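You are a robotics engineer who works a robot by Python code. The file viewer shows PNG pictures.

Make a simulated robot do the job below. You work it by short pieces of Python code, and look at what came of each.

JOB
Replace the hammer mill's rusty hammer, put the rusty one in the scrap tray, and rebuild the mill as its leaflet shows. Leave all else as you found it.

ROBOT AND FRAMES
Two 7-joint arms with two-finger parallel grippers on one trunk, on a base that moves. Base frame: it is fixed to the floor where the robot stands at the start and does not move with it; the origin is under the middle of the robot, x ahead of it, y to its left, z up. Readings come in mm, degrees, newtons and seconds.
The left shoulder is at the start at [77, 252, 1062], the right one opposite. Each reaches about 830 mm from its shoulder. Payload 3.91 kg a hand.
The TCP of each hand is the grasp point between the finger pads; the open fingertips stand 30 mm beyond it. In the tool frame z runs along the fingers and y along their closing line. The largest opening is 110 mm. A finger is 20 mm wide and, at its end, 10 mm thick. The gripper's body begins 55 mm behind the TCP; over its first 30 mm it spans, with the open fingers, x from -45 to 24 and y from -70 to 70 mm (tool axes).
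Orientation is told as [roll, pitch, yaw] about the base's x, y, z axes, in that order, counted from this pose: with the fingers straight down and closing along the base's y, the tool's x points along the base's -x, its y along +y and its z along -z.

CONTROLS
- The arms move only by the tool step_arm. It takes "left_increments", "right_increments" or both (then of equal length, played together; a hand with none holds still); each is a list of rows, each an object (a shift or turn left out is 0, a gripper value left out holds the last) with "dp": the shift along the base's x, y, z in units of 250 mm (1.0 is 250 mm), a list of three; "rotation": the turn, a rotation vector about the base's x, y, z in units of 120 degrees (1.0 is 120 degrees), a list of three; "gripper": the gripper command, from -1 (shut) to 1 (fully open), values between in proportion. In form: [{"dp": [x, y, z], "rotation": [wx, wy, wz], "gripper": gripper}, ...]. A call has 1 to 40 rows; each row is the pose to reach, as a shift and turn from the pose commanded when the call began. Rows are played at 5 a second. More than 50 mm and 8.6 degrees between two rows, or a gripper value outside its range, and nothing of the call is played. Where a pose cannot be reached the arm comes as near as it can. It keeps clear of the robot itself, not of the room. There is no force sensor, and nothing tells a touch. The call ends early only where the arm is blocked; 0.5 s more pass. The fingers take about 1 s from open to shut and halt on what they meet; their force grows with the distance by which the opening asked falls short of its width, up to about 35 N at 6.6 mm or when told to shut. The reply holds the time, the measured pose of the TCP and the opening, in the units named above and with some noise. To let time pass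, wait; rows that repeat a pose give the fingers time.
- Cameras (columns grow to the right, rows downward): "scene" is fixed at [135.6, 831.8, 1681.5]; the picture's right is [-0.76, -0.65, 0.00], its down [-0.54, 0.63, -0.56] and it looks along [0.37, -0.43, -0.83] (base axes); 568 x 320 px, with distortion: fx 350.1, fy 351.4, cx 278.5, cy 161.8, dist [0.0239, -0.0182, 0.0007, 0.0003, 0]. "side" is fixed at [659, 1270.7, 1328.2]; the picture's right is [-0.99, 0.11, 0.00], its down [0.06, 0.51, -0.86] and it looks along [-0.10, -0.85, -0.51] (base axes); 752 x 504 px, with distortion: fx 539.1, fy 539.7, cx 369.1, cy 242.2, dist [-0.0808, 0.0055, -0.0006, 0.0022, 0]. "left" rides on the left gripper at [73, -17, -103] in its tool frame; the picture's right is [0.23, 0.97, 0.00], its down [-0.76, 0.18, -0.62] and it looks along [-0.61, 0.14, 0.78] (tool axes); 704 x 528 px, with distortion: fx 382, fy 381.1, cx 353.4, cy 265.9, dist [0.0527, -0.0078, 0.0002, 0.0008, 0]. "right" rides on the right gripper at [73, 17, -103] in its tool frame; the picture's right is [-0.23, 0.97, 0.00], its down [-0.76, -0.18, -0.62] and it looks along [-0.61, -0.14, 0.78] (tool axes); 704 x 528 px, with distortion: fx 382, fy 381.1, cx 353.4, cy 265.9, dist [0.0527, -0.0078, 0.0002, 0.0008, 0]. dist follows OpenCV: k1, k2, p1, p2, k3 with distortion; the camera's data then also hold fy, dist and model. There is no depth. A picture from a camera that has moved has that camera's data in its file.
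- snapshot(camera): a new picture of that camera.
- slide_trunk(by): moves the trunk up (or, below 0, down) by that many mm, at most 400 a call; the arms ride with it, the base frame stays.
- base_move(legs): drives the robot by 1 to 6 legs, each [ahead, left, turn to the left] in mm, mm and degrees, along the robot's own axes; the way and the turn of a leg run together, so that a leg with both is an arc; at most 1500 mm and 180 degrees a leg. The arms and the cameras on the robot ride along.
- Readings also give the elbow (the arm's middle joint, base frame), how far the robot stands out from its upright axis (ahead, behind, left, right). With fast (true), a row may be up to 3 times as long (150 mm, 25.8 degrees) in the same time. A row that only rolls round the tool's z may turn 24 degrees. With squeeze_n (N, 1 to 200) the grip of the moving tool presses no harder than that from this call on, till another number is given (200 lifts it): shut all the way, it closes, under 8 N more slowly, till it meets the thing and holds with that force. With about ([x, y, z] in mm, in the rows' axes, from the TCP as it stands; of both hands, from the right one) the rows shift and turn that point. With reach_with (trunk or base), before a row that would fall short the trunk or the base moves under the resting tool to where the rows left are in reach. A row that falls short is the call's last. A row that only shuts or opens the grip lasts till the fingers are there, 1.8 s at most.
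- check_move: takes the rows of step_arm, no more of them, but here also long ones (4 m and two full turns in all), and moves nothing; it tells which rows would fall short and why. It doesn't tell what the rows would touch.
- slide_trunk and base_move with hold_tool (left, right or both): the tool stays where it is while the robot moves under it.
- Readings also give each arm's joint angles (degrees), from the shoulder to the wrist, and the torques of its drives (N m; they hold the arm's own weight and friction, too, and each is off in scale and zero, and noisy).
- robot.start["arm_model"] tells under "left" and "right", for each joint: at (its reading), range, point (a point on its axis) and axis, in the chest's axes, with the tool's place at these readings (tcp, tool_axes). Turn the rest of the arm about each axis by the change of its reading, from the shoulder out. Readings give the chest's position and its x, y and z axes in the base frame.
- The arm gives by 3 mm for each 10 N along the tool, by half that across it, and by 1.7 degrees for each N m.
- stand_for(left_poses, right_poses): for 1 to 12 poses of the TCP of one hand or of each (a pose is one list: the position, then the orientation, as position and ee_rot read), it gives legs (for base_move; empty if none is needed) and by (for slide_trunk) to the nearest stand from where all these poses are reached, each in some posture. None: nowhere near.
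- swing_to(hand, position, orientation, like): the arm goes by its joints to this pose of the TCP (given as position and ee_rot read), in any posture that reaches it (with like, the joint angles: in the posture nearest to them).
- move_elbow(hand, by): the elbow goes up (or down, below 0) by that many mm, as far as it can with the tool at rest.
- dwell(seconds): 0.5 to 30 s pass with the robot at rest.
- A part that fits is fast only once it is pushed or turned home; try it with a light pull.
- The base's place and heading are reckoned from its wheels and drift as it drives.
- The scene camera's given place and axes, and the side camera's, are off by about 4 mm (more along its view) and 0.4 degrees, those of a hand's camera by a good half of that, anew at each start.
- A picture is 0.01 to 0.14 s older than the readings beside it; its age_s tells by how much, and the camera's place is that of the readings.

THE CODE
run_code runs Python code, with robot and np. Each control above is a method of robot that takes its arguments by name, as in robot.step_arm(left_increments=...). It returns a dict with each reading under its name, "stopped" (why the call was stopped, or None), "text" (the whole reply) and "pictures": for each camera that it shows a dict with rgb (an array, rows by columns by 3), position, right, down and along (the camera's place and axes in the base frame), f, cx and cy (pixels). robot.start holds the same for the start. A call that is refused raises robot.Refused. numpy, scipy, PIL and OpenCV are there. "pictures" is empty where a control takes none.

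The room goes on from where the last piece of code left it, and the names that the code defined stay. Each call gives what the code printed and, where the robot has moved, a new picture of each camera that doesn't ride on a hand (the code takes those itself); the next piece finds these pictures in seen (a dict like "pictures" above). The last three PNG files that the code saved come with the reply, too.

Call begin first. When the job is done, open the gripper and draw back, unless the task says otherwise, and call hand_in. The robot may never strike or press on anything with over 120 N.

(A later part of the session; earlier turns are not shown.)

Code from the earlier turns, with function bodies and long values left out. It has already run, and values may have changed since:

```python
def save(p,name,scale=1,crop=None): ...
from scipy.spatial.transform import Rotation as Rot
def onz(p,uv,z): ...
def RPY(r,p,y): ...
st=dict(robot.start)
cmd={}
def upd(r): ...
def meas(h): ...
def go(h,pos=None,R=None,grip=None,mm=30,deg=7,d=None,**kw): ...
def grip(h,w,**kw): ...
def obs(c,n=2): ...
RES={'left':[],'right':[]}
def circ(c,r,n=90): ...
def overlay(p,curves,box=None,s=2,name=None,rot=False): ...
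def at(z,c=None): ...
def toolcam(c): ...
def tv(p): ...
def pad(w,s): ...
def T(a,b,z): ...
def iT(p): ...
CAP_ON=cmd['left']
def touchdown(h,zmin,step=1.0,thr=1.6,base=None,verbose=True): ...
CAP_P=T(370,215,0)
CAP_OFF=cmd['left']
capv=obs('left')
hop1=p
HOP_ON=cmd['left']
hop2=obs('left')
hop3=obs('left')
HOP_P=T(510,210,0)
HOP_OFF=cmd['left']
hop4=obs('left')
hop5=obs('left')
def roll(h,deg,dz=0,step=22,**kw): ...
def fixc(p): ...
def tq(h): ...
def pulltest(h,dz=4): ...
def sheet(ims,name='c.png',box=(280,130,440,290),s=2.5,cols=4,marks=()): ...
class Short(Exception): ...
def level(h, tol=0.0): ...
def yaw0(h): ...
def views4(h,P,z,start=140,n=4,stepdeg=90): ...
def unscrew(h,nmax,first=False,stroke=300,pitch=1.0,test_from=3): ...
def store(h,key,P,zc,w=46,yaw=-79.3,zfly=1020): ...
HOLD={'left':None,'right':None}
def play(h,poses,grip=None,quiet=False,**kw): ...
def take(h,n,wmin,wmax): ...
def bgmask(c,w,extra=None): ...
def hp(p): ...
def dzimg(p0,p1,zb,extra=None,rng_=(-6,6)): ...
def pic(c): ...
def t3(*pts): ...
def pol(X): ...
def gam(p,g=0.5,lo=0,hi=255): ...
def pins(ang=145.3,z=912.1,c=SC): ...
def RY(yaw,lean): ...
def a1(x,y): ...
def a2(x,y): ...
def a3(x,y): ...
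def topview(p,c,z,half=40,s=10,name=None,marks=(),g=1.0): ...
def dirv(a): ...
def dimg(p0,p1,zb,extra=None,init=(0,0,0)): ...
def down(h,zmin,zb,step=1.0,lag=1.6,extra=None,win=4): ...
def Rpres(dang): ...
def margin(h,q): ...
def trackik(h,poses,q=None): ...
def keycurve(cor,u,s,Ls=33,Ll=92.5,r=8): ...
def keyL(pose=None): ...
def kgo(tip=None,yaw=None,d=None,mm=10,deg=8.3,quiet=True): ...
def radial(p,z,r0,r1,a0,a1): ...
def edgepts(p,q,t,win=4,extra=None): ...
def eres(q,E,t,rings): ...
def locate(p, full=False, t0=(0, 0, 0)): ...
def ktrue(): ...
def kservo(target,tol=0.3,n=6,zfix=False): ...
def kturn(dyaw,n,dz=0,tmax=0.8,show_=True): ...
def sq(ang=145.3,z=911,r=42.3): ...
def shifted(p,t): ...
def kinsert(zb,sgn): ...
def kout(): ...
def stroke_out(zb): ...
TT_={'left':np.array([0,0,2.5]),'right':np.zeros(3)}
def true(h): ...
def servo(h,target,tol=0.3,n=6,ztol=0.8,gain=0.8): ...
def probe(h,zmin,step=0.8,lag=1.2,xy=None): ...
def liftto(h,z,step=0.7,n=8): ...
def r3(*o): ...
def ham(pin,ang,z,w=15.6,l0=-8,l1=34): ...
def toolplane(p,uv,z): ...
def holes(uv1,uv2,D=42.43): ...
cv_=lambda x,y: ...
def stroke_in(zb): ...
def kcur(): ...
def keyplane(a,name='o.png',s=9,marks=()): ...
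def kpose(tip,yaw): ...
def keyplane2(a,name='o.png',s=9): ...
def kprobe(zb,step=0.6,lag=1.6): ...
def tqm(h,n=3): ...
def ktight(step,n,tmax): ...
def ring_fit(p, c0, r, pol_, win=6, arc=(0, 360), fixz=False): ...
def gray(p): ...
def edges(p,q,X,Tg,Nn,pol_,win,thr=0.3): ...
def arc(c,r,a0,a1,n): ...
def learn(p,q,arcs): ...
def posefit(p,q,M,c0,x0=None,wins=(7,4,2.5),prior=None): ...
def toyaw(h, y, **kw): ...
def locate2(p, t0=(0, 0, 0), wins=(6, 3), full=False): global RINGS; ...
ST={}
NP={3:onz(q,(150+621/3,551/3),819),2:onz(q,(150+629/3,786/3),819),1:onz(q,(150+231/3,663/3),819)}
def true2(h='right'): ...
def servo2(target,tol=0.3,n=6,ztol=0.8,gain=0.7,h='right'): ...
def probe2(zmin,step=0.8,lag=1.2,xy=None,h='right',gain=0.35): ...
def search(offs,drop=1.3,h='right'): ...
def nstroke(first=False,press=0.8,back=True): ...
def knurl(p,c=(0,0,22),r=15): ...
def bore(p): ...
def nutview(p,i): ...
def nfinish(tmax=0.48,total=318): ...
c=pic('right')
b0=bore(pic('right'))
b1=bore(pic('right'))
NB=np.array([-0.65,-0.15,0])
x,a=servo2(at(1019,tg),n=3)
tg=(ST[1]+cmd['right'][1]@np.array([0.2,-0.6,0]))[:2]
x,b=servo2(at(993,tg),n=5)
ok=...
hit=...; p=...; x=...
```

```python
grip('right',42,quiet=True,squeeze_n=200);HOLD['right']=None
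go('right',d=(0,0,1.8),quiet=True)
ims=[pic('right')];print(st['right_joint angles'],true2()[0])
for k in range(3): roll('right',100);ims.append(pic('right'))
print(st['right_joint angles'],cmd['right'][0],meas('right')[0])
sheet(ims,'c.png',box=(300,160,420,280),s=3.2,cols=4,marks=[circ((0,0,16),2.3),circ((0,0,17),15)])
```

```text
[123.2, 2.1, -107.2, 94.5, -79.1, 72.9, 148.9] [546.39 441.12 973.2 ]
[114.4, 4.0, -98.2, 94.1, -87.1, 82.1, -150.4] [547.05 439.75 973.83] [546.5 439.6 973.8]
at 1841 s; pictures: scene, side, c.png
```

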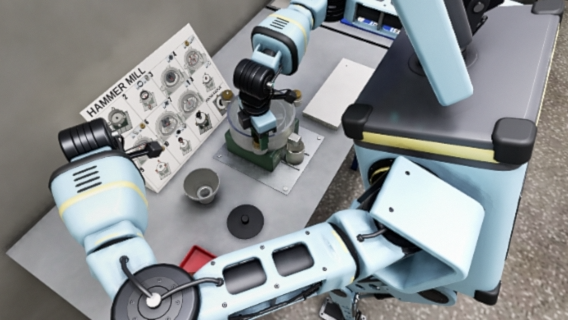

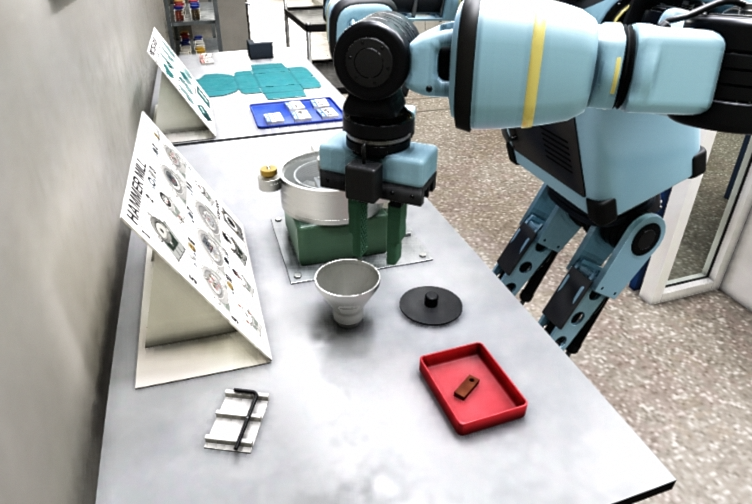

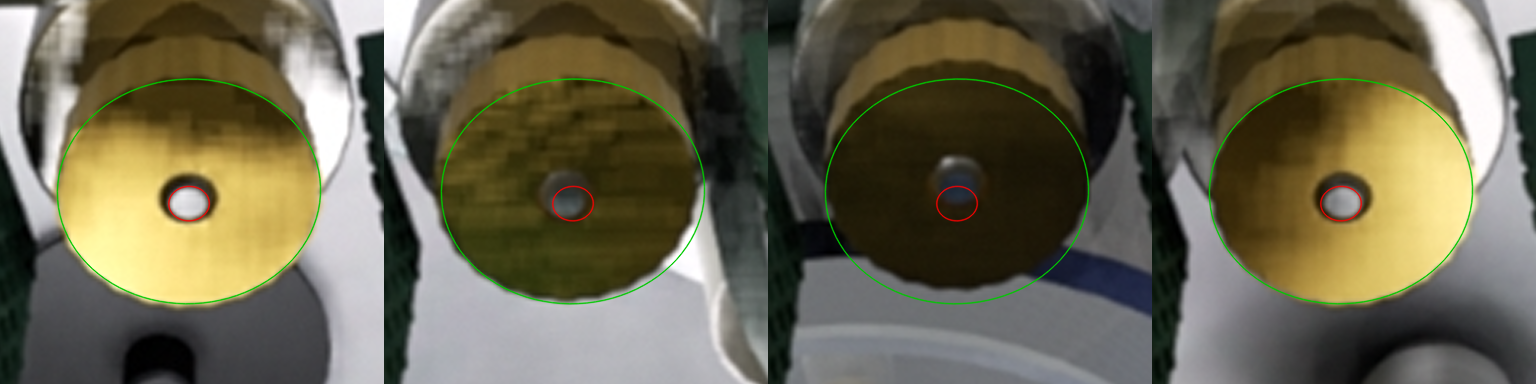

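```python
go('right',d=(-0.55,0.4,0),quiet=True)
a=nstroke(press=1.5)
go('right',d=(0,0,1.0),quiet=True)
pl_=pulltest('right',4);print('pull',pl_);go('right',d=(0,0,-4),quiet=True)
grip('right',42,quiet=True);ims=[a]
if pl_<1.5:
    for k in range(3):
        roll('right',300);go('right',d=(0,0,0.3),quiet=True)
        ims.append(nstroke(press=0.8))
        grip('right',42,quiet=True)
    roll('right',300)
sheet(ims,'c.png',box=(290,130,430,280),s=2.7,cols=4,marks=[circ((0,0,16),2.3),circ((0,0,17),15)])
```

```text
grip 28.4
t7 [0.03, 0.07, 0.08] w 28.4 z 972.3 [546.  440.2 973.8] 149.1
pull 0.0
grip 28.2
t7 [-0.05, -0.06, 0.0] w 28.2 z 972.8 [546.1 440.  971.3] 149.1
grip 28.1
t7 [-0.09, 0.11, 0.07] w 28.1 z 972.3 [547.2 439.7 973. ] 149.3
grip 28.2
t7 [-0.07, 0.07, -0.01] w 28.2 z 971.8 [545.9 439.4 972.3] 148.7
at 1885 s; pictures: scene, side, c.png
```

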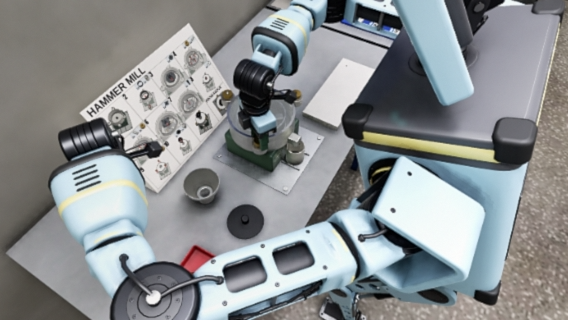

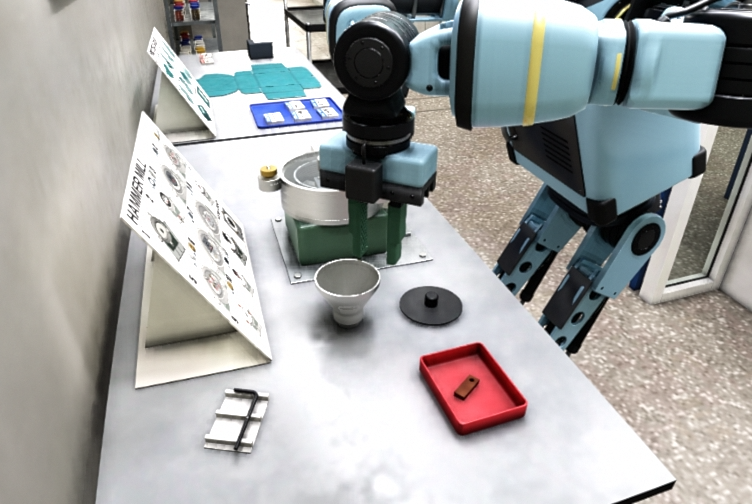

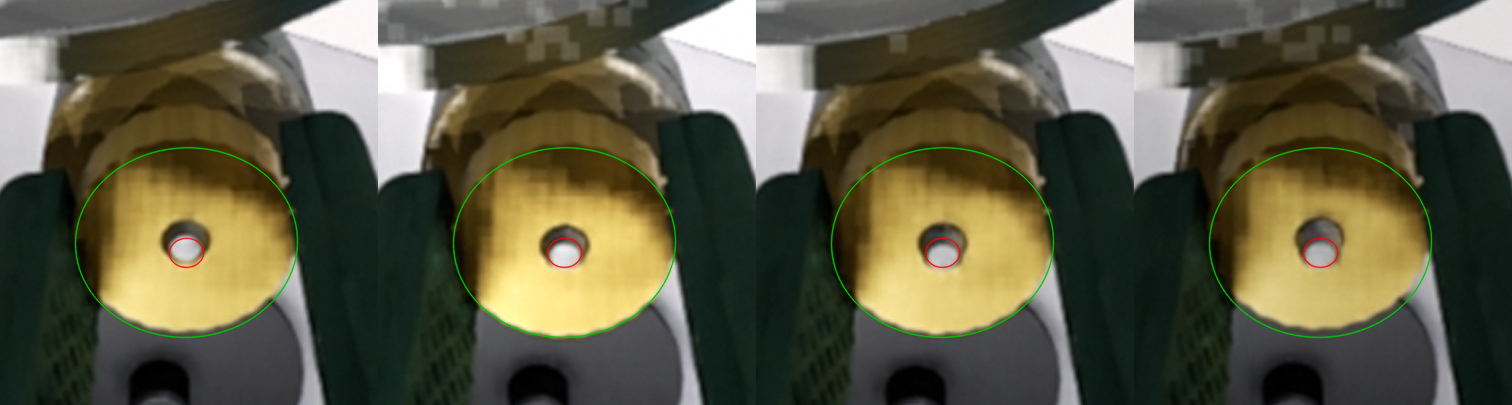

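```python
print(nfinish(tmax=0.5))
b=pic('right')
sheet([b],'c.png',box=(290,130,430,280),s=4,cols=4,marks=[circ((0,0,16),2.3),circ((0,0,17),15)])
```

```text
grip 28.9
20:0.11 40:0.01 60:0.16 80:0.12 100:0.05 120:0.12 140:0.08 160:0.06 180:0.10 190:0.09 200:0.05 210:-0.01 220:0.06 230:0.11 240:0.14 250:0.20 260:0.33 265:0.29 270:0.34 275:0.15 285:0.30 295:0.31 300:0.46 305:0.53 310:0.30 315:0.59 320:0.59 w 28.3 q7 158.9 [546.1 439.8 970.1]
(np.float64(0.59), 320)
at 1903 s; pictures: scene, side, c.png
```

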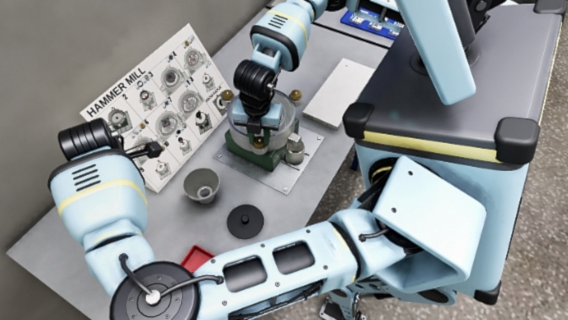

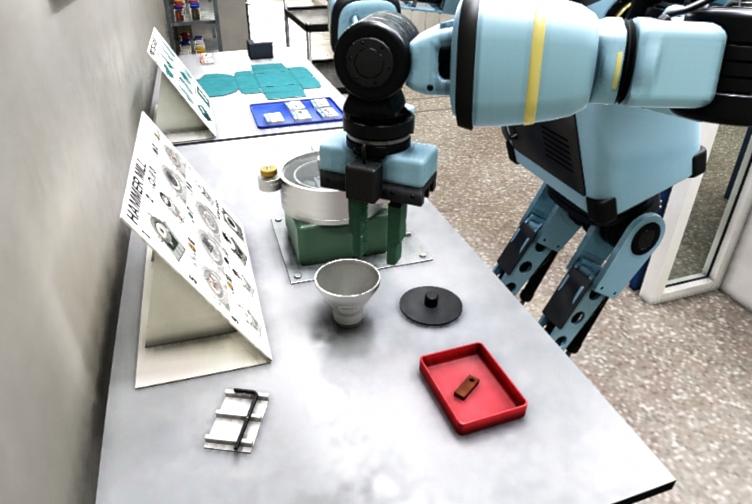

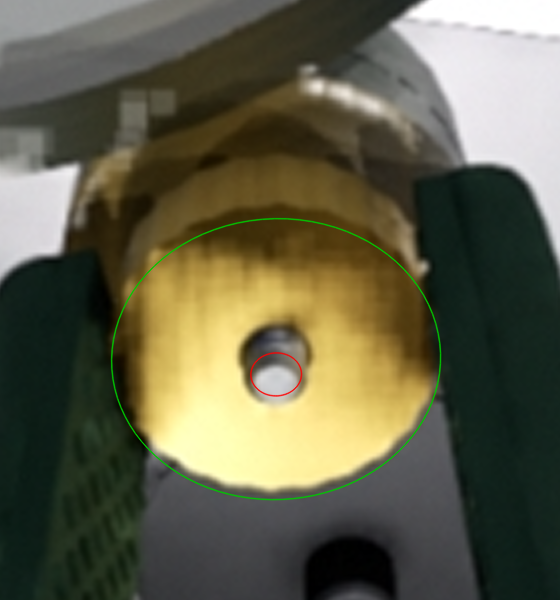

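```python
roll('right',1);grip('right',60,quiet=True)
go('right',d=(0,0,45),mm=10,quiet=True)
toyaw('right',-79.3)
go('right',(630,315,1090),RPY(0,0,-79.3),mm=25)
nuts_on=pic('right');save(nuts_on,'r.png')
go('right',T(480,-330,1060),mm=30)
print(HOP_OFF,HOP_ON,CAP_OFF,CAP_ON,[(n,globals()[n].get('cmd',[None])[0],globals()[n].get('w')) for n in('hop1','hop2','hop3','hop4','hop5','capv') if isinstance(globals()[n],dict)])
grip('left',110,quiet=True)
go('left',at(1010,HOP_P),RPY(0,0,11),mm=20)
go('left',at(960,HOP_P),mm=20)
go('left',at(925,HOP_P),mm=20)
a=pic('left');save(a,'l.png');save(hop5,'l2.png')
```

```text
right pos [ 628.8  317.1 1089.5] rot [-0.2, 0.3, -79.3] w 60.1 err [-1.2  2.1 -0.5] [0.26 0.25 0.  ] q [123  25 -91  98 -78  93 -17]
right pos [ 684.2   69.9 1059.7] rot [-0.2, 0.3, -79.3] w 60.1 err [ 0.18  0.04 -0.3 ] [0.26 0.25 0.  ] q [122  60 -94 104 -83  94 -46]
(array([613.24, 606.04, 882.  ]), array([[-0.98, -0.19,  0.  ],
       [-0.19,  0.98, -0.  ],
       [-0.  , -0.  , -1.  ]])) (array([ 622.6 ,  353.01, 1042.  ]), array([[-0.98, -0.19,  0.  ],
       [-0.19,  0.98, -0.  ],
       [-0.  , -0.  , -1.  ]])) (array([474.75, 584.96, 822.  ]), array([[-0.98, -0.19,  0.01],
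       [-0.19,  0.98, -0.  ],
       [-0.01, -0.  , -1.  ]])) (array([ 622.6 ,  352.81, 1070.  ]), array([[-0.98, -0.19,  0.01],
       [-0.19,  0.98, -0.  ],
       [-0.01, -0.  , -1.  ]])) [('hop1', array([ 622.6 ,  352.51, 1080.  ]), 109.9), ('hop2', array([ 622.6 ,  353.01, 1042.  ]), 101.6), ('hop3', array([ 622.6 ,  353.01, 1092.  ]), 101.6), ('hop4', array([613.24, 606.04, 882.  ]), 109.9), ('hop5', array([613.24, 606.04, 942.  ]), 109.9), ('capv', array([474.75, 584.96, 882.  ]), 50.0)]
left pos [ 613.9  607.3 1007.9] rot [0.5, -0.2, 11.0] w 110.0 err [ 0.66  1.26 -2.1 ] [ 0.53 -0.1   0.  ] q [ 119   40 -101   98  -85   84 -123]
left pos [613.5 606.4 957.5] rot [0.4, -0.1, 11.3] w 110.0 err [ 0.26  0.36 -2.5 ] [ 0.41 -0.02  0.3 ] q [ 114   40 -102   97  -89   80 -123]
left pos [613.6 606.5 924.9] rot [0.4, -0.3, 11.2] w 110.0 err [ 0.36  0.46 -0.1 ] [ 0.45 -0.22  0.2 ] q [ 113   39 -105   97  -91   76 -122]
at 1918 s; pictures: scene, side, r.png, l.png, l2.png
```

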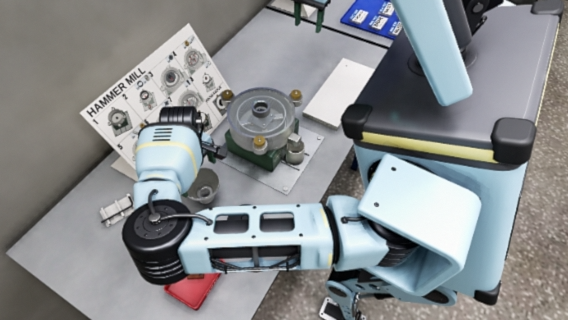

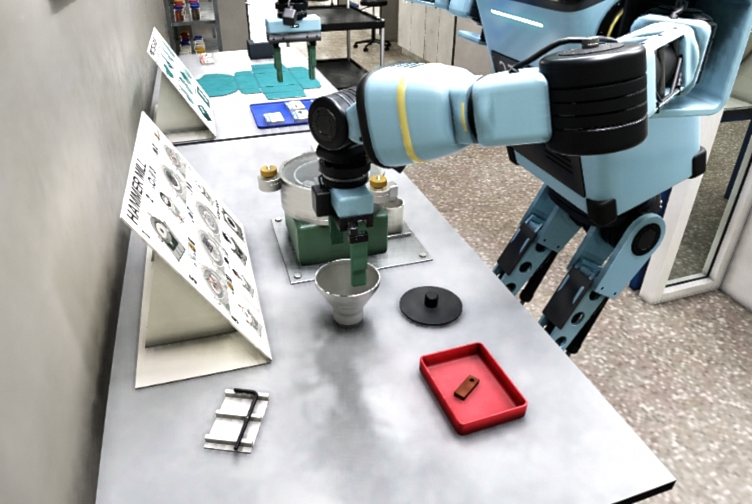

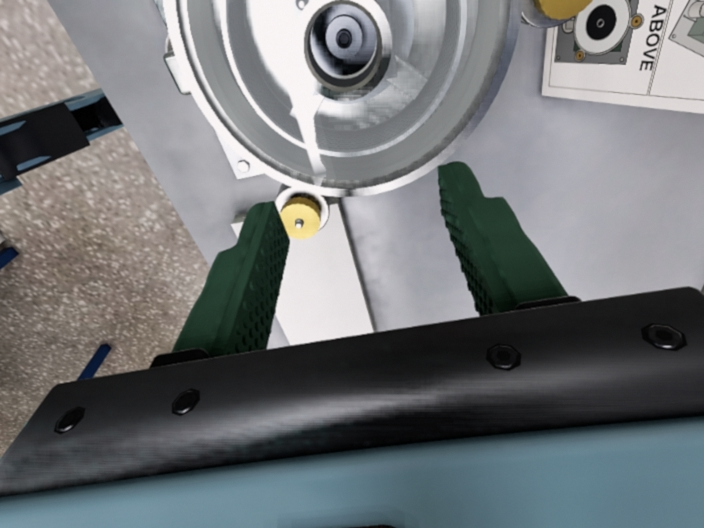

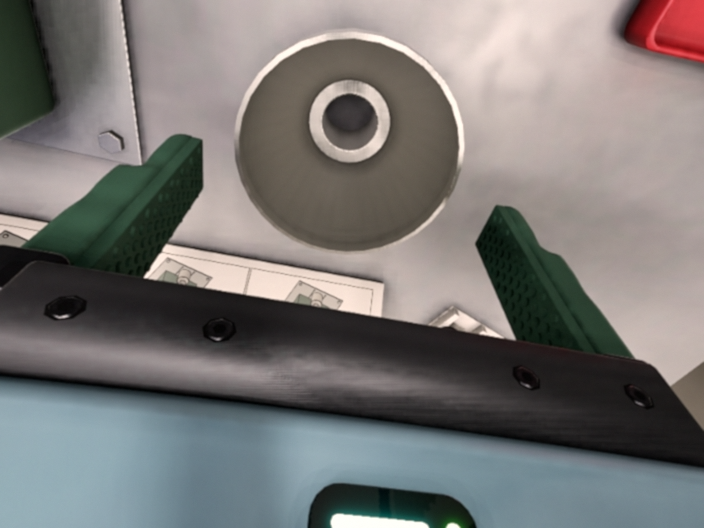

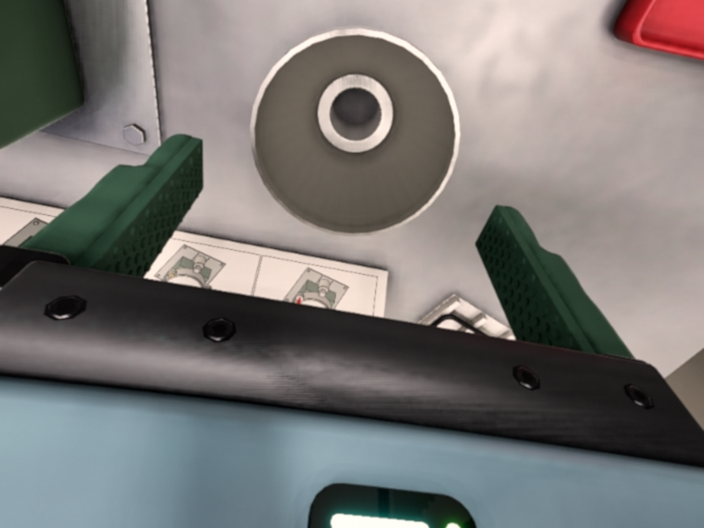

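```python
m=np.mean(RES['left'][-3:],0);print(m)
cmd['left']=(cmd['left'][0],Rot.from_rotvec(m[3:],degrees=True).as_matrix()@cmd['left'][1])
go('left',at(925,HOP_P),RPY(0,0,11));a=pic('left')
for n,p,c0 in(('hop2',hop2,(0,0,20)),('hop3',hop3,(0,0,20)),('hop4',hop4,(0,0,20)),('hop5',hop5,(0,0,80)),('now',a,(0,0,63))):
    try: print(n,ring_fit(p,c0,49,1,win=12,arc=(-110,110)))
    except Exception as e: print(n,e)
sheet([a,hop2,hop4,hop3],'c.png',box=(150,0,560,330),s=1.8,cols=2,marks=[circ((0,0,20),49),circ((0,0,63),49)])
```

```text
[ 0.42  0.69 -1.57  0.46 -0.11  0.17]
left pos [614.3 606.5 924.8] rot [-0.4, 0.0, 10.8] w 110.0 err [ 1.06  0.46 -0.2 ] [-0.39 -0.08 -0.2 ] q [ 112   40 -105   97  -90   76 -123]
hop2 (array([-1.4 ,  0.25, 12.78]), 47, 0.28)
hop3 (array([-1.35,  0.27, 12.79]), 46, 0.26)
hop4 (array([-1.06,  0.27, 19.37]), 67, 0.26)
hop5 (array([-2.26,  1.59, 81.43]), 73, 0.24)
now (array([-0.85, -0.78, 62.24]), 72, 0.24)
at 1919 s; pictures: scene, side, c.png
```

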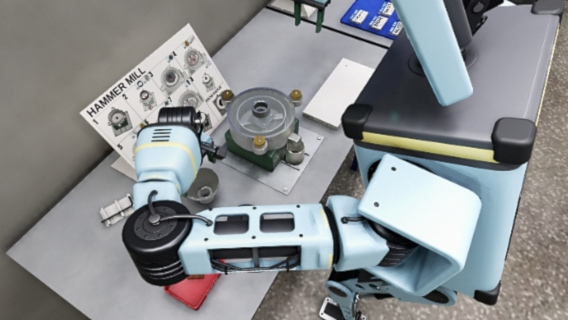

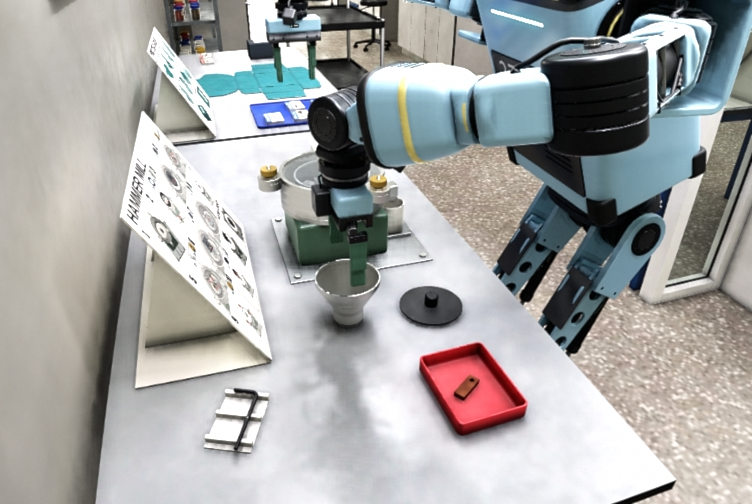

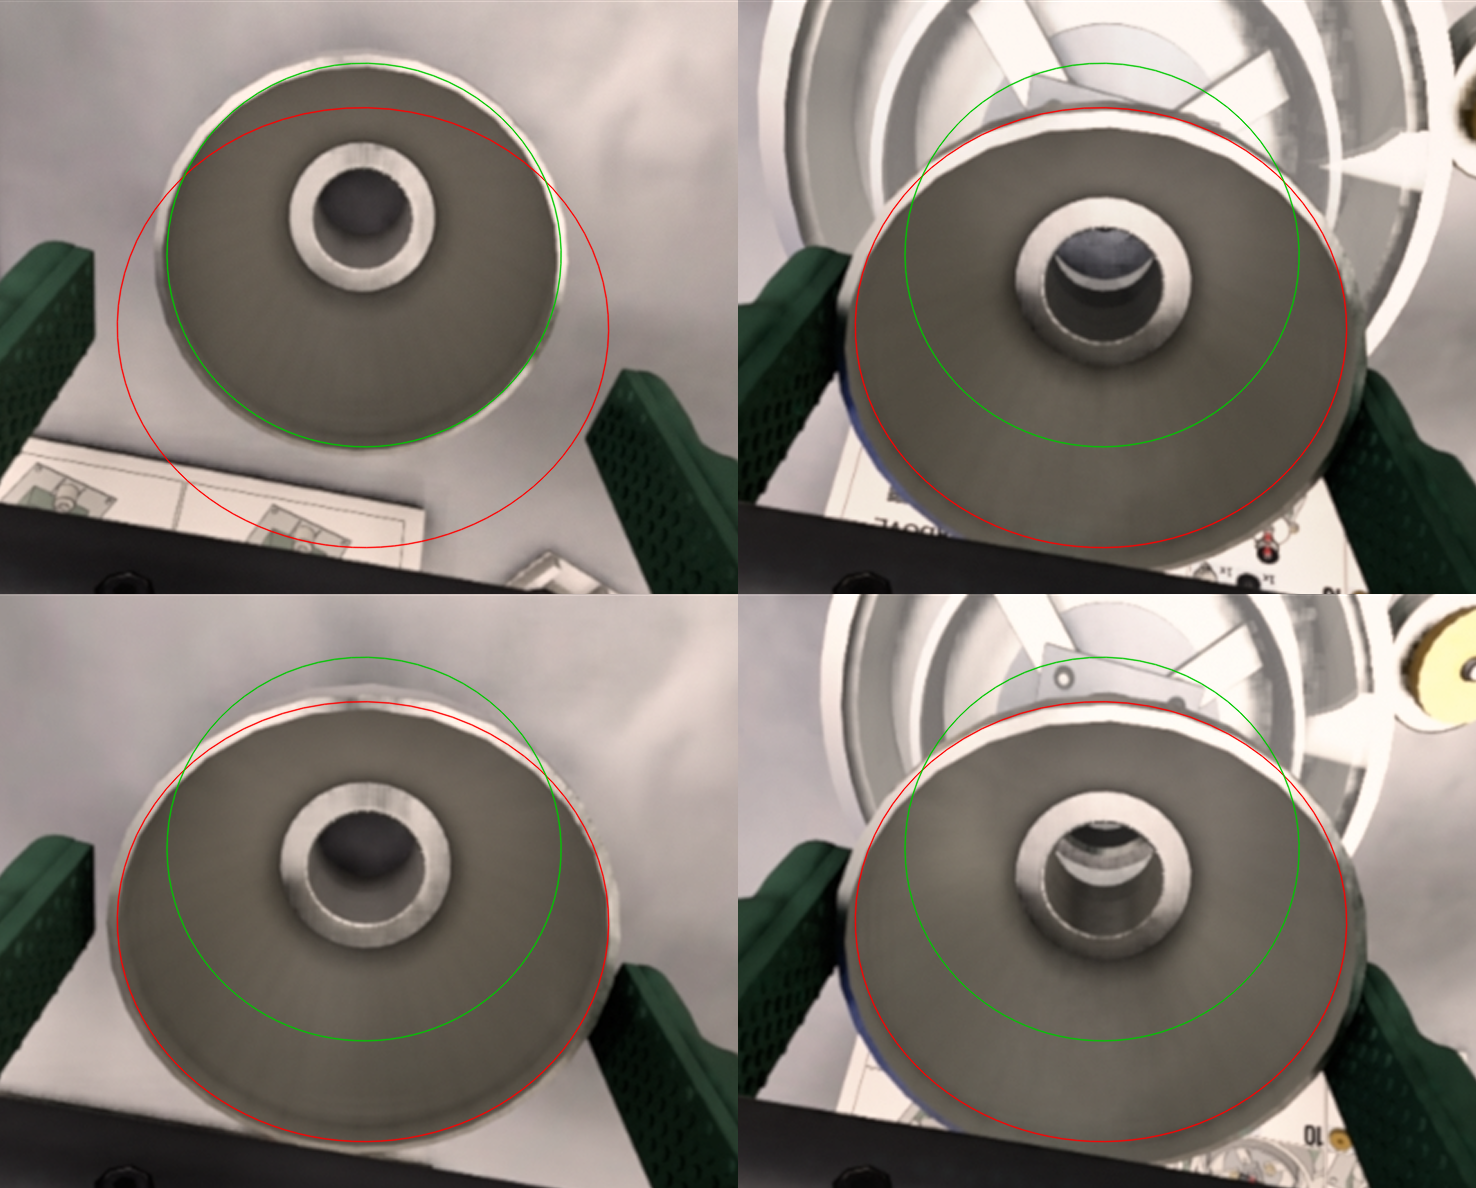

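```python
go('left',d=cmd['left'][1]@np.array([0.3,-0.9,25]),mm=8,quiet=True)
f=ring_fit(pic('left'),(-1,0,37),49,1,win=8,arc=(-110,110));print(f)
go('left',d=cmd['left'][1]@np.array([f[0][0]+1.2,f[0][1]-0.25,12]),mm=4,quiet=True)
f=ring_fit(pic('left'),(-1,0,25),49,1,win=8,arc=(-110,110));print(f)
go('left',d=cmd['left'][1]@np.array([0.6*(f[0][0]+1.2),0.6*(f[0][1]-0.25),f[0][2]-13]),mm=4)
a=pic('left');f=ring_fit(a,(-1,0,13),49,1,win=8,arc=(-110,110));print(f)
sheet([a,hop2],'c.png',box=(150,0,560,330),s=1.8,cols=2)
```

```text
(array([-1.74,  0.01, 35.49]), 69, 0.26)
(array([-0.86,  0.73, 23.34]), 68, 0.2)
left pos [613.7 605.8 877. ] rot [-0.3, 0.0, 10.9] w 110.0 err [ 0.26  0.59 -0.66] [-0.29 -0.06 -0.1 ] q [ 108   38 -106   94  -94   72 -124]
(array([-0.92, -0.65, 14.13]), 64, 0.28)
at 1922 s; pictures: scene, side, c.png
```

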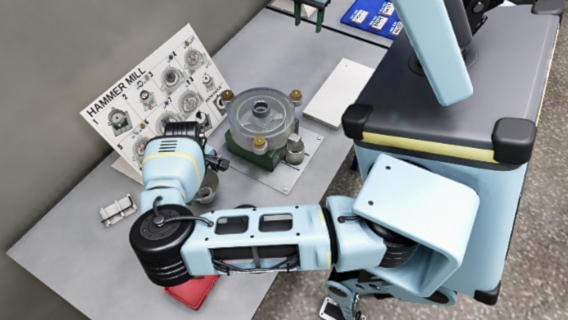

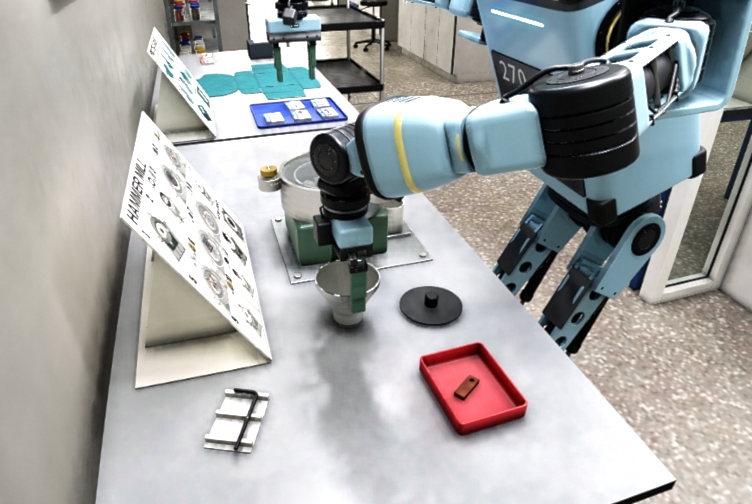

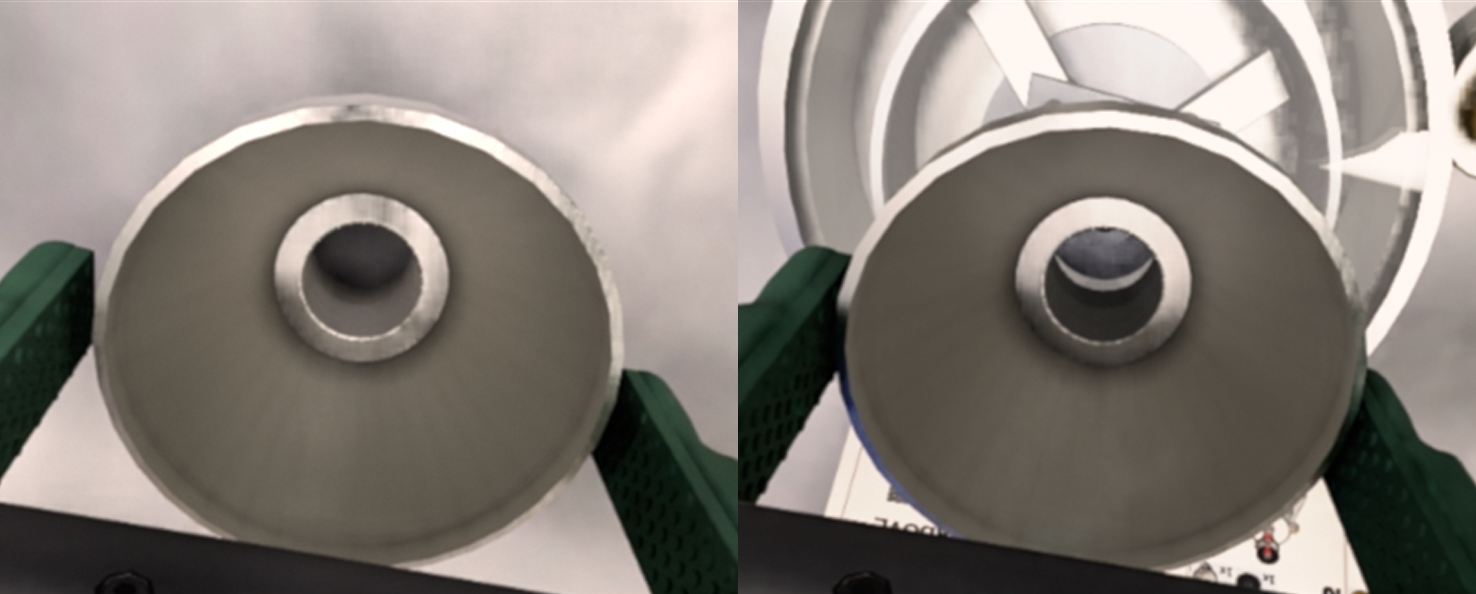

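```python
go('left',d=cmd['left'][1]@np.array([0,-0.8,1.2]),quiet=True)
take('left',25,99,104)
print(ring_fit(pic('left'),(-1,0,13),49,1,win=8,arc=(-110,110)))
go('left',d=(0,0,12),mm=3,quiet=True)
go('left',at(1000,cmd['left'][0]),mm=15,quiet=True)
print(ring_fit(pic('left'),(-1,0,13),49,1,win=8,arc=(-110,110)))
go('left',T(500,190,1092),mm=15,quiet=True)
go('left',at(1092,HOP_ON[0]),mm=15)
a=pic('left');print(ring_fit(a,(-1,0,13),49,1,win=8,arc=(-110,110)))
print('now',locate2(a,full=True),'then',locate2(hop3,full=True),locate2(hop2,full=True))
sheet([a,hop3],'c.png',box=(100,0,620,330),s=1.45,cols=2)
```

```text
grip 101.9
(array([-1.27,  0.29, 12.48]), 57, 0.25)
(array([-1.28,  0.28, 15.13]), 55, 0.25)
left pos [ 621.8  352.9 1091.4] rot [-0.3, -0.1, 10.8] w 101.9 err [-0.8  -0.11 -0.6 ] [-0.28 -0.15 -0.2 ] q [ 128    5  -95   82  -74   89 -104]
(array([-0.77, -0.02, 11.68]), 48, 0.38)
    [(0, 49, 0.21), (1, 26, -0.06), (2, 34, 0.2), (3, 1, 2.68), (4, 27, -0.84), (5, 39, -0.02)]
    [(0, 32, -0.02), (1, 20, -0.44), (2, 13, 0.43), (3, 15, -0.04), (4, 19, -0.56), (5, 23, 0.46)]
    [(0, 56, 0.22), (1, 36, 0.22), (2, 28, 0.2), (4, 33, -0.72), (5, 41, 0.04)]
now [-1.02 -1.27  1.29] then [-0.74  0.19 -0.51] [-0.76 -1.07  2.52]
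at 1933 s; pictures: scene, side, c.png
```

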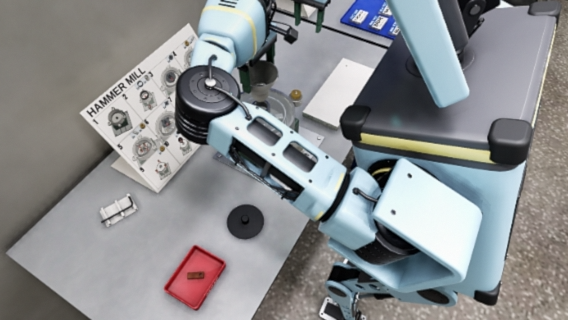

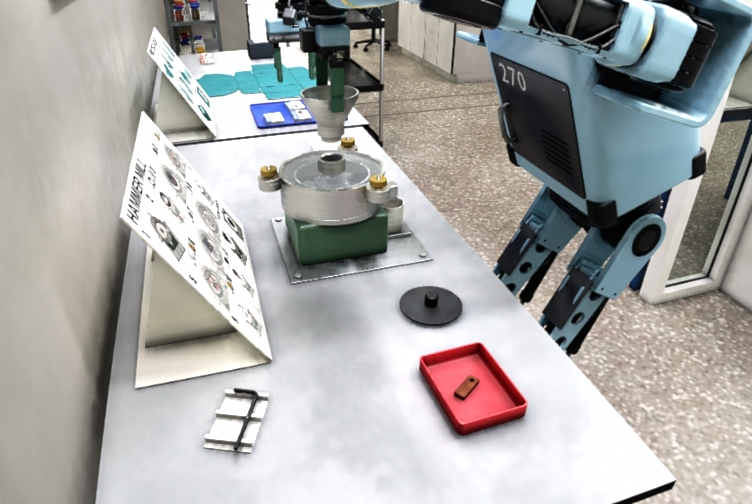

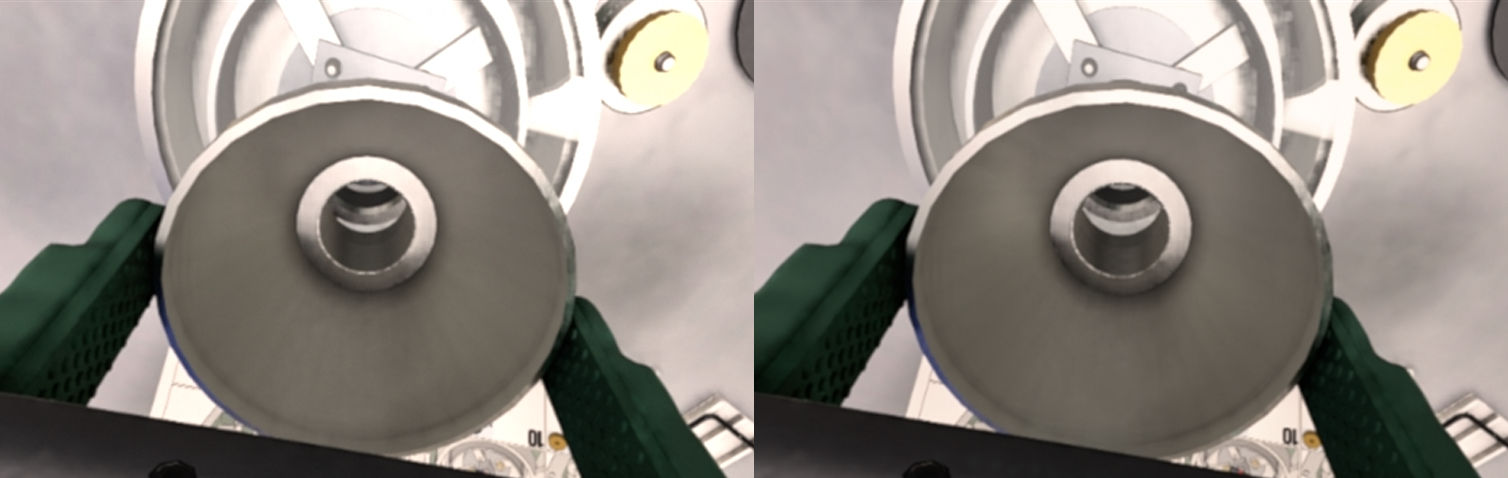

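```python
tc=toolcam('left')
for z in(60,65,70,75,80): print(z,onz(tc,(100+367/1.45,228/1.45),z),np.linalg.norm(onz(tc,(100+296/1.45,225/1.45),z)-onz(tc,(100+438/1.45,225/1.45),z))/2,np.linalg.norm(onz(tc,(100+320/1.45,228/1.45),z)-onz(tc,(100+415/1.45,228/1.45),z))/2)
```

```text
60 [ 3.22 -0.19 60.  ] 21.72765053042101 14.594482779076232
65 [ 1.17  0.27 65.  ] 22.391019633544904 15.040068413756687
70 [-0.88  0.74 70.  ] 23.054388736668795 15.48565404843715
75 [-2.94  1.21 75.  ] 23.717757839792693 15.931239683117612
80 [-4.99  1.68 80.  ] 24.38112694291658 16.37682531779807
at 1933 s; pictures: none, as the robot has not moved
```

```python
HM=learn(hop3,tv(hop3),[((-1.35,0.27,14),49,-60,60,50,3),((-1,0.7,70),23,0,355,60,3),((-1,0.7,70),15.5,-80,80,30,3),((-1.35,0.27,14),51.3,100,125,8,3),((-1.35,0.27,14),51.3,-125,-100,8,3)])
pr_=np.array([0,0,0.3,0.5,0.5,30])
def hfit(p): return posefit(p,tv(p),HM,(-1,0.5,90),wins=(4,3,2),prior=pr_)[::3]
print('hop2',hfit(hop2));print('now',hfit(a))
TT_['left']=np.array([-1.0,-1.2,1.3])
go('left',at(1066,HOP_ON[0]),mm=6,quiet=True)
x,p=true2('left');print(x,hfit(p))
print('seated then',hop2['cmd'][0]+locate2(hop2,(-0.7,-1,2.5)))
sheet([p,hop2],'c.png',box=(100,0,620,330),s=1.45,cols=2)
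```

```text
(-1.35, 0.27, 14) 49 45 50 [48.69 48.87 49.  ]
(-1, 0.7, 70) 23 38 60 [21.86 22.65 23.68]
(-1, 0.7, 70) 15.5 30 30 [14.6  15.   15.61]
(-1.35, 0.27, 14) 51.3 8 8 [51.86 52.05 52.3 ]
(-1.35, 0.27, 14) 51.3 8 8 [51.19 51.34 51.44]
hop2 (array([ 0.01, -0.01,  0.01,  0.01,  0.02, -0.  ]), 0.0119261674498518)
now (array([ 0.11, -0.15,  2.26,  0.13,  0.04,  0.  ]), 0.34203742982837)
[ 622.23  353.41 1067.98] (array([ 0.05, -0.15,  2.39,  0.14,  0.01,  0.  ]), 0.3271537977100123)
seated then [ 621.85  351.93 1044.51]
at 1935 s; pictures: scene, side, c.png
```

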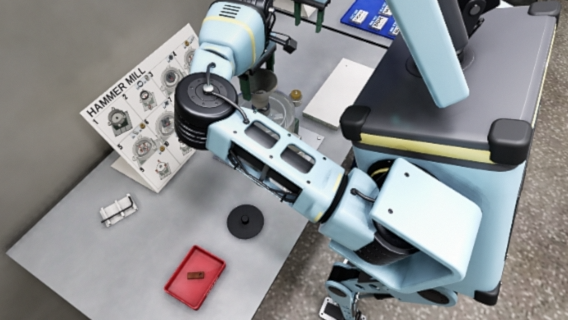

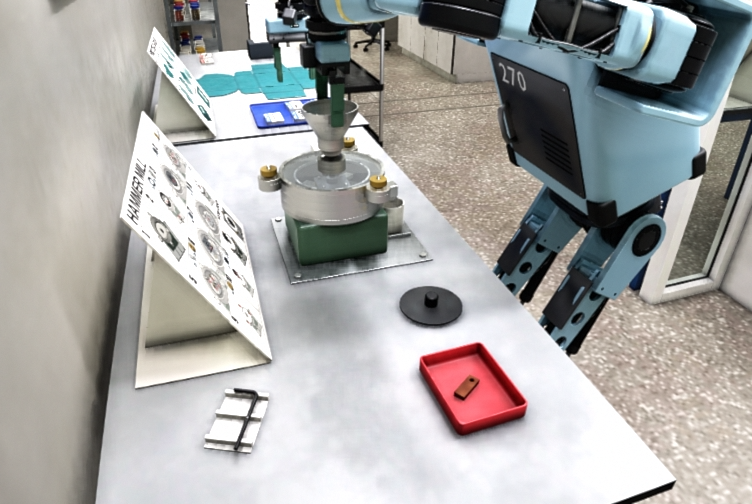

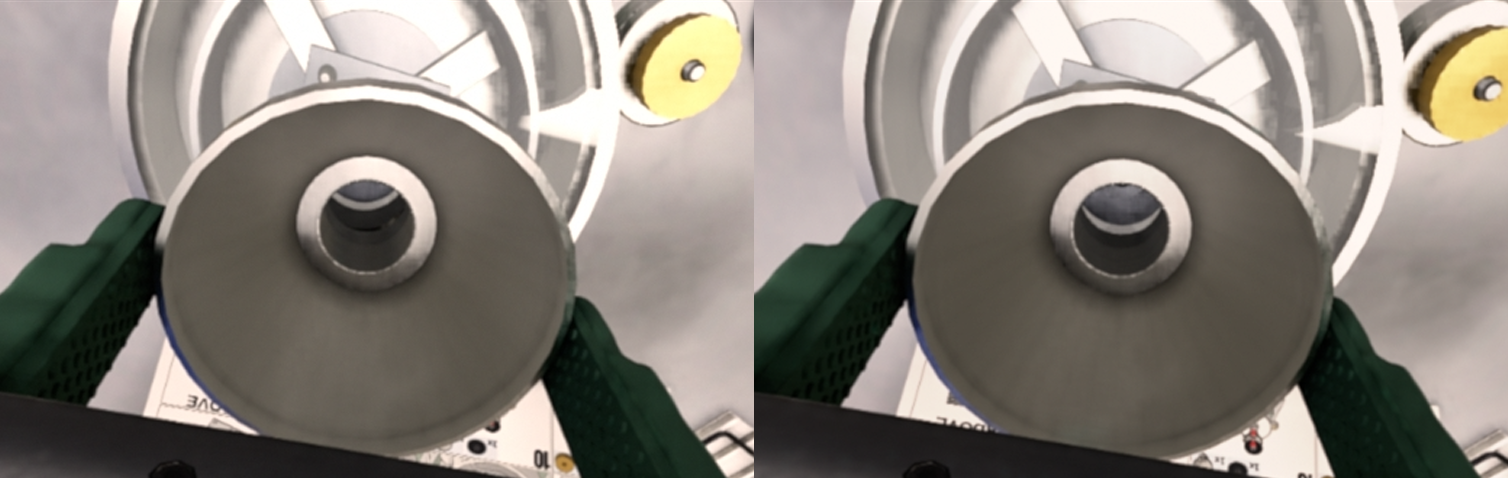

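```python
tg=(621.95,352.1)
x,p=servo2(at(1064,tg),h='left',n=5,tol=0.35)
x,p,hit=probe2(1050,step=1.0,lag=1.6,xy=tg,h='left',gain=0.25)
print(x,hit,hfit(p))
if not hit:
    x,p,hit=probe2(1044.5,step=0.7,lag=1.2,h='left')
    print(x,hit,hfit(p))
sheet([p,hop2],'c.png',box=(100,0,620,330),s=1.45,cols=2)
```

```text
servo 4 [ 622.27  351.54 1063.89] cmd [ 622.73  352.29 1062.71]
probe free 1061.7:1063.68(0.4,-0.8) 1060.7:1062.25(0.1,-0.4) 1059.7:1060.66(-0.0,-0.0) 1058.7:1060.34(-0.1,0.0) 1057.7:1058.77(-0.7,0.9) 1056.7:1058.44(-0.6,0.9) 1055.7:1057.03(0.2,0.2) 1054.7:1056.26(-0.3,0.7) 1053.7:1054.82(0.3,0.3) 1052.7:1054.60(0.3,0.3) 1051.7:1053.63(-0.3,-0.3) 1050.7:1052.75(0.5,0.3) 1049.7:1051.03(0.9,-0.8) 1048.7:1050.42(0.8,-0.3) 1047.7:1048.78(-0.0,0.4)
[ 621.94  352.51 1048.78] False (array([ 0.08, -0.17,  2.34,  0.12,  0.03,  0.  ]), 0.2937382005085308)
probe hit 1047.0:1048.16(621.9,352.6) 1046.3:1047.24(622.1,352.6) 1045.6:1046.87(622.0,352.6) 1044.9:1046.80(622.4,352.3) 1044.2:1046.72(622.7,352.0) 1043.5:1046.71(622.6,351.9)
[ 622.63  351.94 1046.71] True (array([ 0.05, -0.21,  2.38,  0.19,  0.01,  0.  ]), 0.26038802019513835)
at 1947 s; pictures: scene, side, c.png
```

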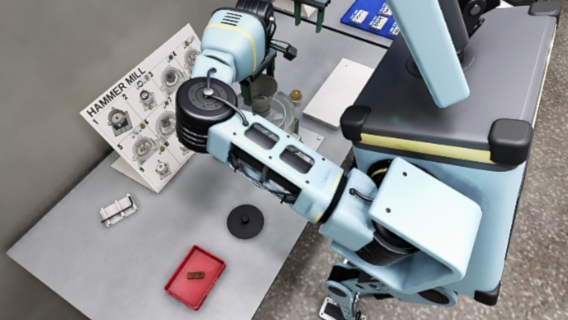

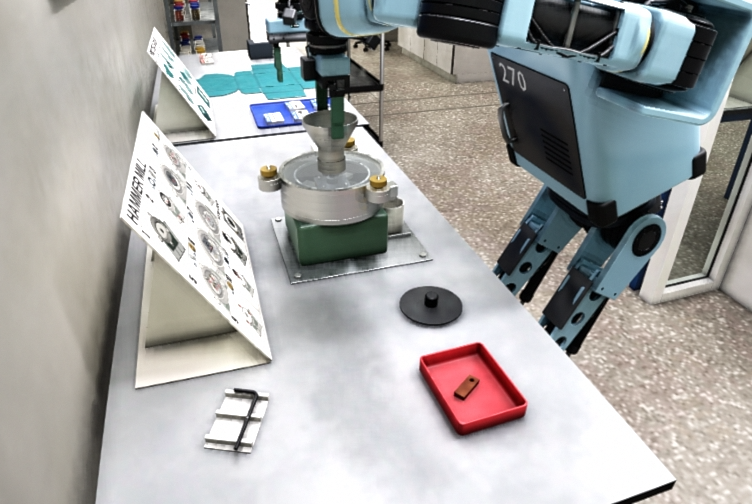

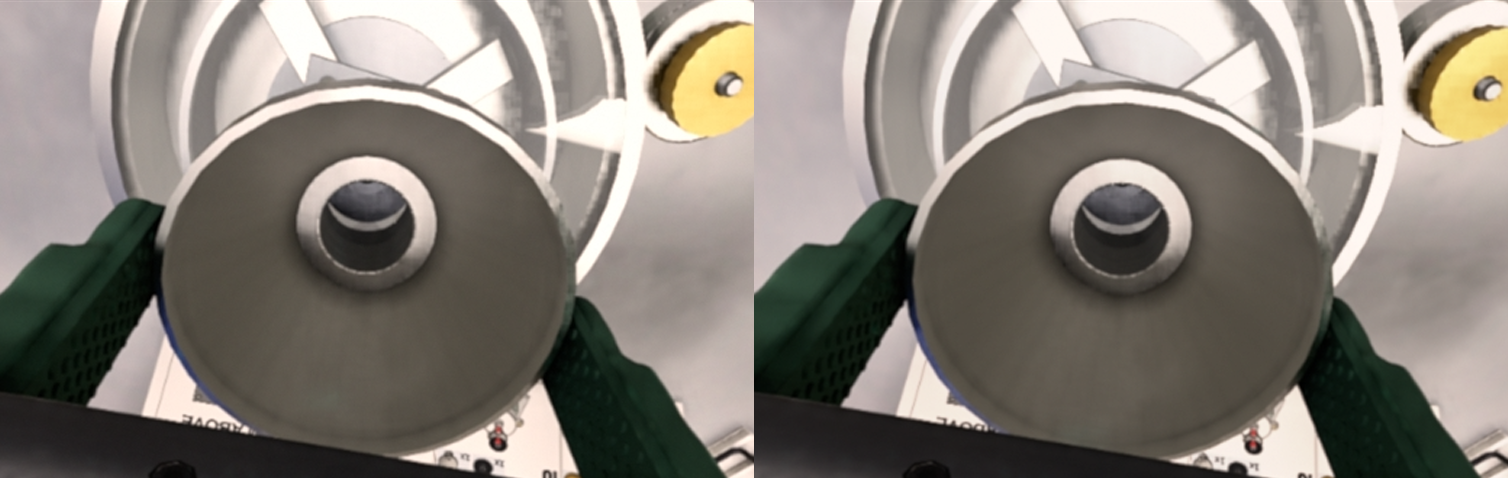

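```python
go('left',d=(0,0,1.2),quiet=True)
grip('left',110,quiet=True);upd(robot.dwell(seconds=0.5));HOLD['left']=None;print(st['left_width'])
go('left',d=(0,0,20),mm=5,quiet=True)
go('left',at(1080,cmd['left'][0]),mm=8,quiet=True)
x,hb=true2('left');print(x,hop1['cmd'][0]+locate2(hop1,(-0.7,-1,2)))
print(ring_fit(hb,(-1,0,51),49,1,win=8,arc=(-110,110)),ring_fit(hop1,(-1,0,51),49,1,win=8,arc=(-110,110)))
sheet([hb,hop1],'c.png',box=(100,0,620,330),s=1.45,cols=2)
go('left',d=(0,0,20),quiet=True);grip('left',50,quiet=True)
go('left',T(430,200,1090),mm=25,quiet=True)
go('left',at(960,CAP_P),mm=20,quiet=True)
go('left',at(882,CAP_P),mm=15)
a=pic('left')
sheet([a,capv],'c2.png',box=(200,0,520,260),s=2.3,cols=2,marks=[circ((0,0,77),11)])
```

```text
110.0
[ 621.88  351.27 1081.78] [ 622.39  352.27 1082.68]
(array([-2.16,  0.72, 50.9 ]), 61, 0.18) (array([-0.24, -0.14, 51.86]), 63, 0.29)
left pos [473.4 587.4 880.4] rot [-0.2, 0.1, 10.8] w 50.6 err [-1.35  2.44 -1.6 ] [-0.22  0.06 -0.2 ] q [ 108   51 -110  126 -105   73 -103]
at 1960 s; pictures: scene, side, c.png, c2.png
```

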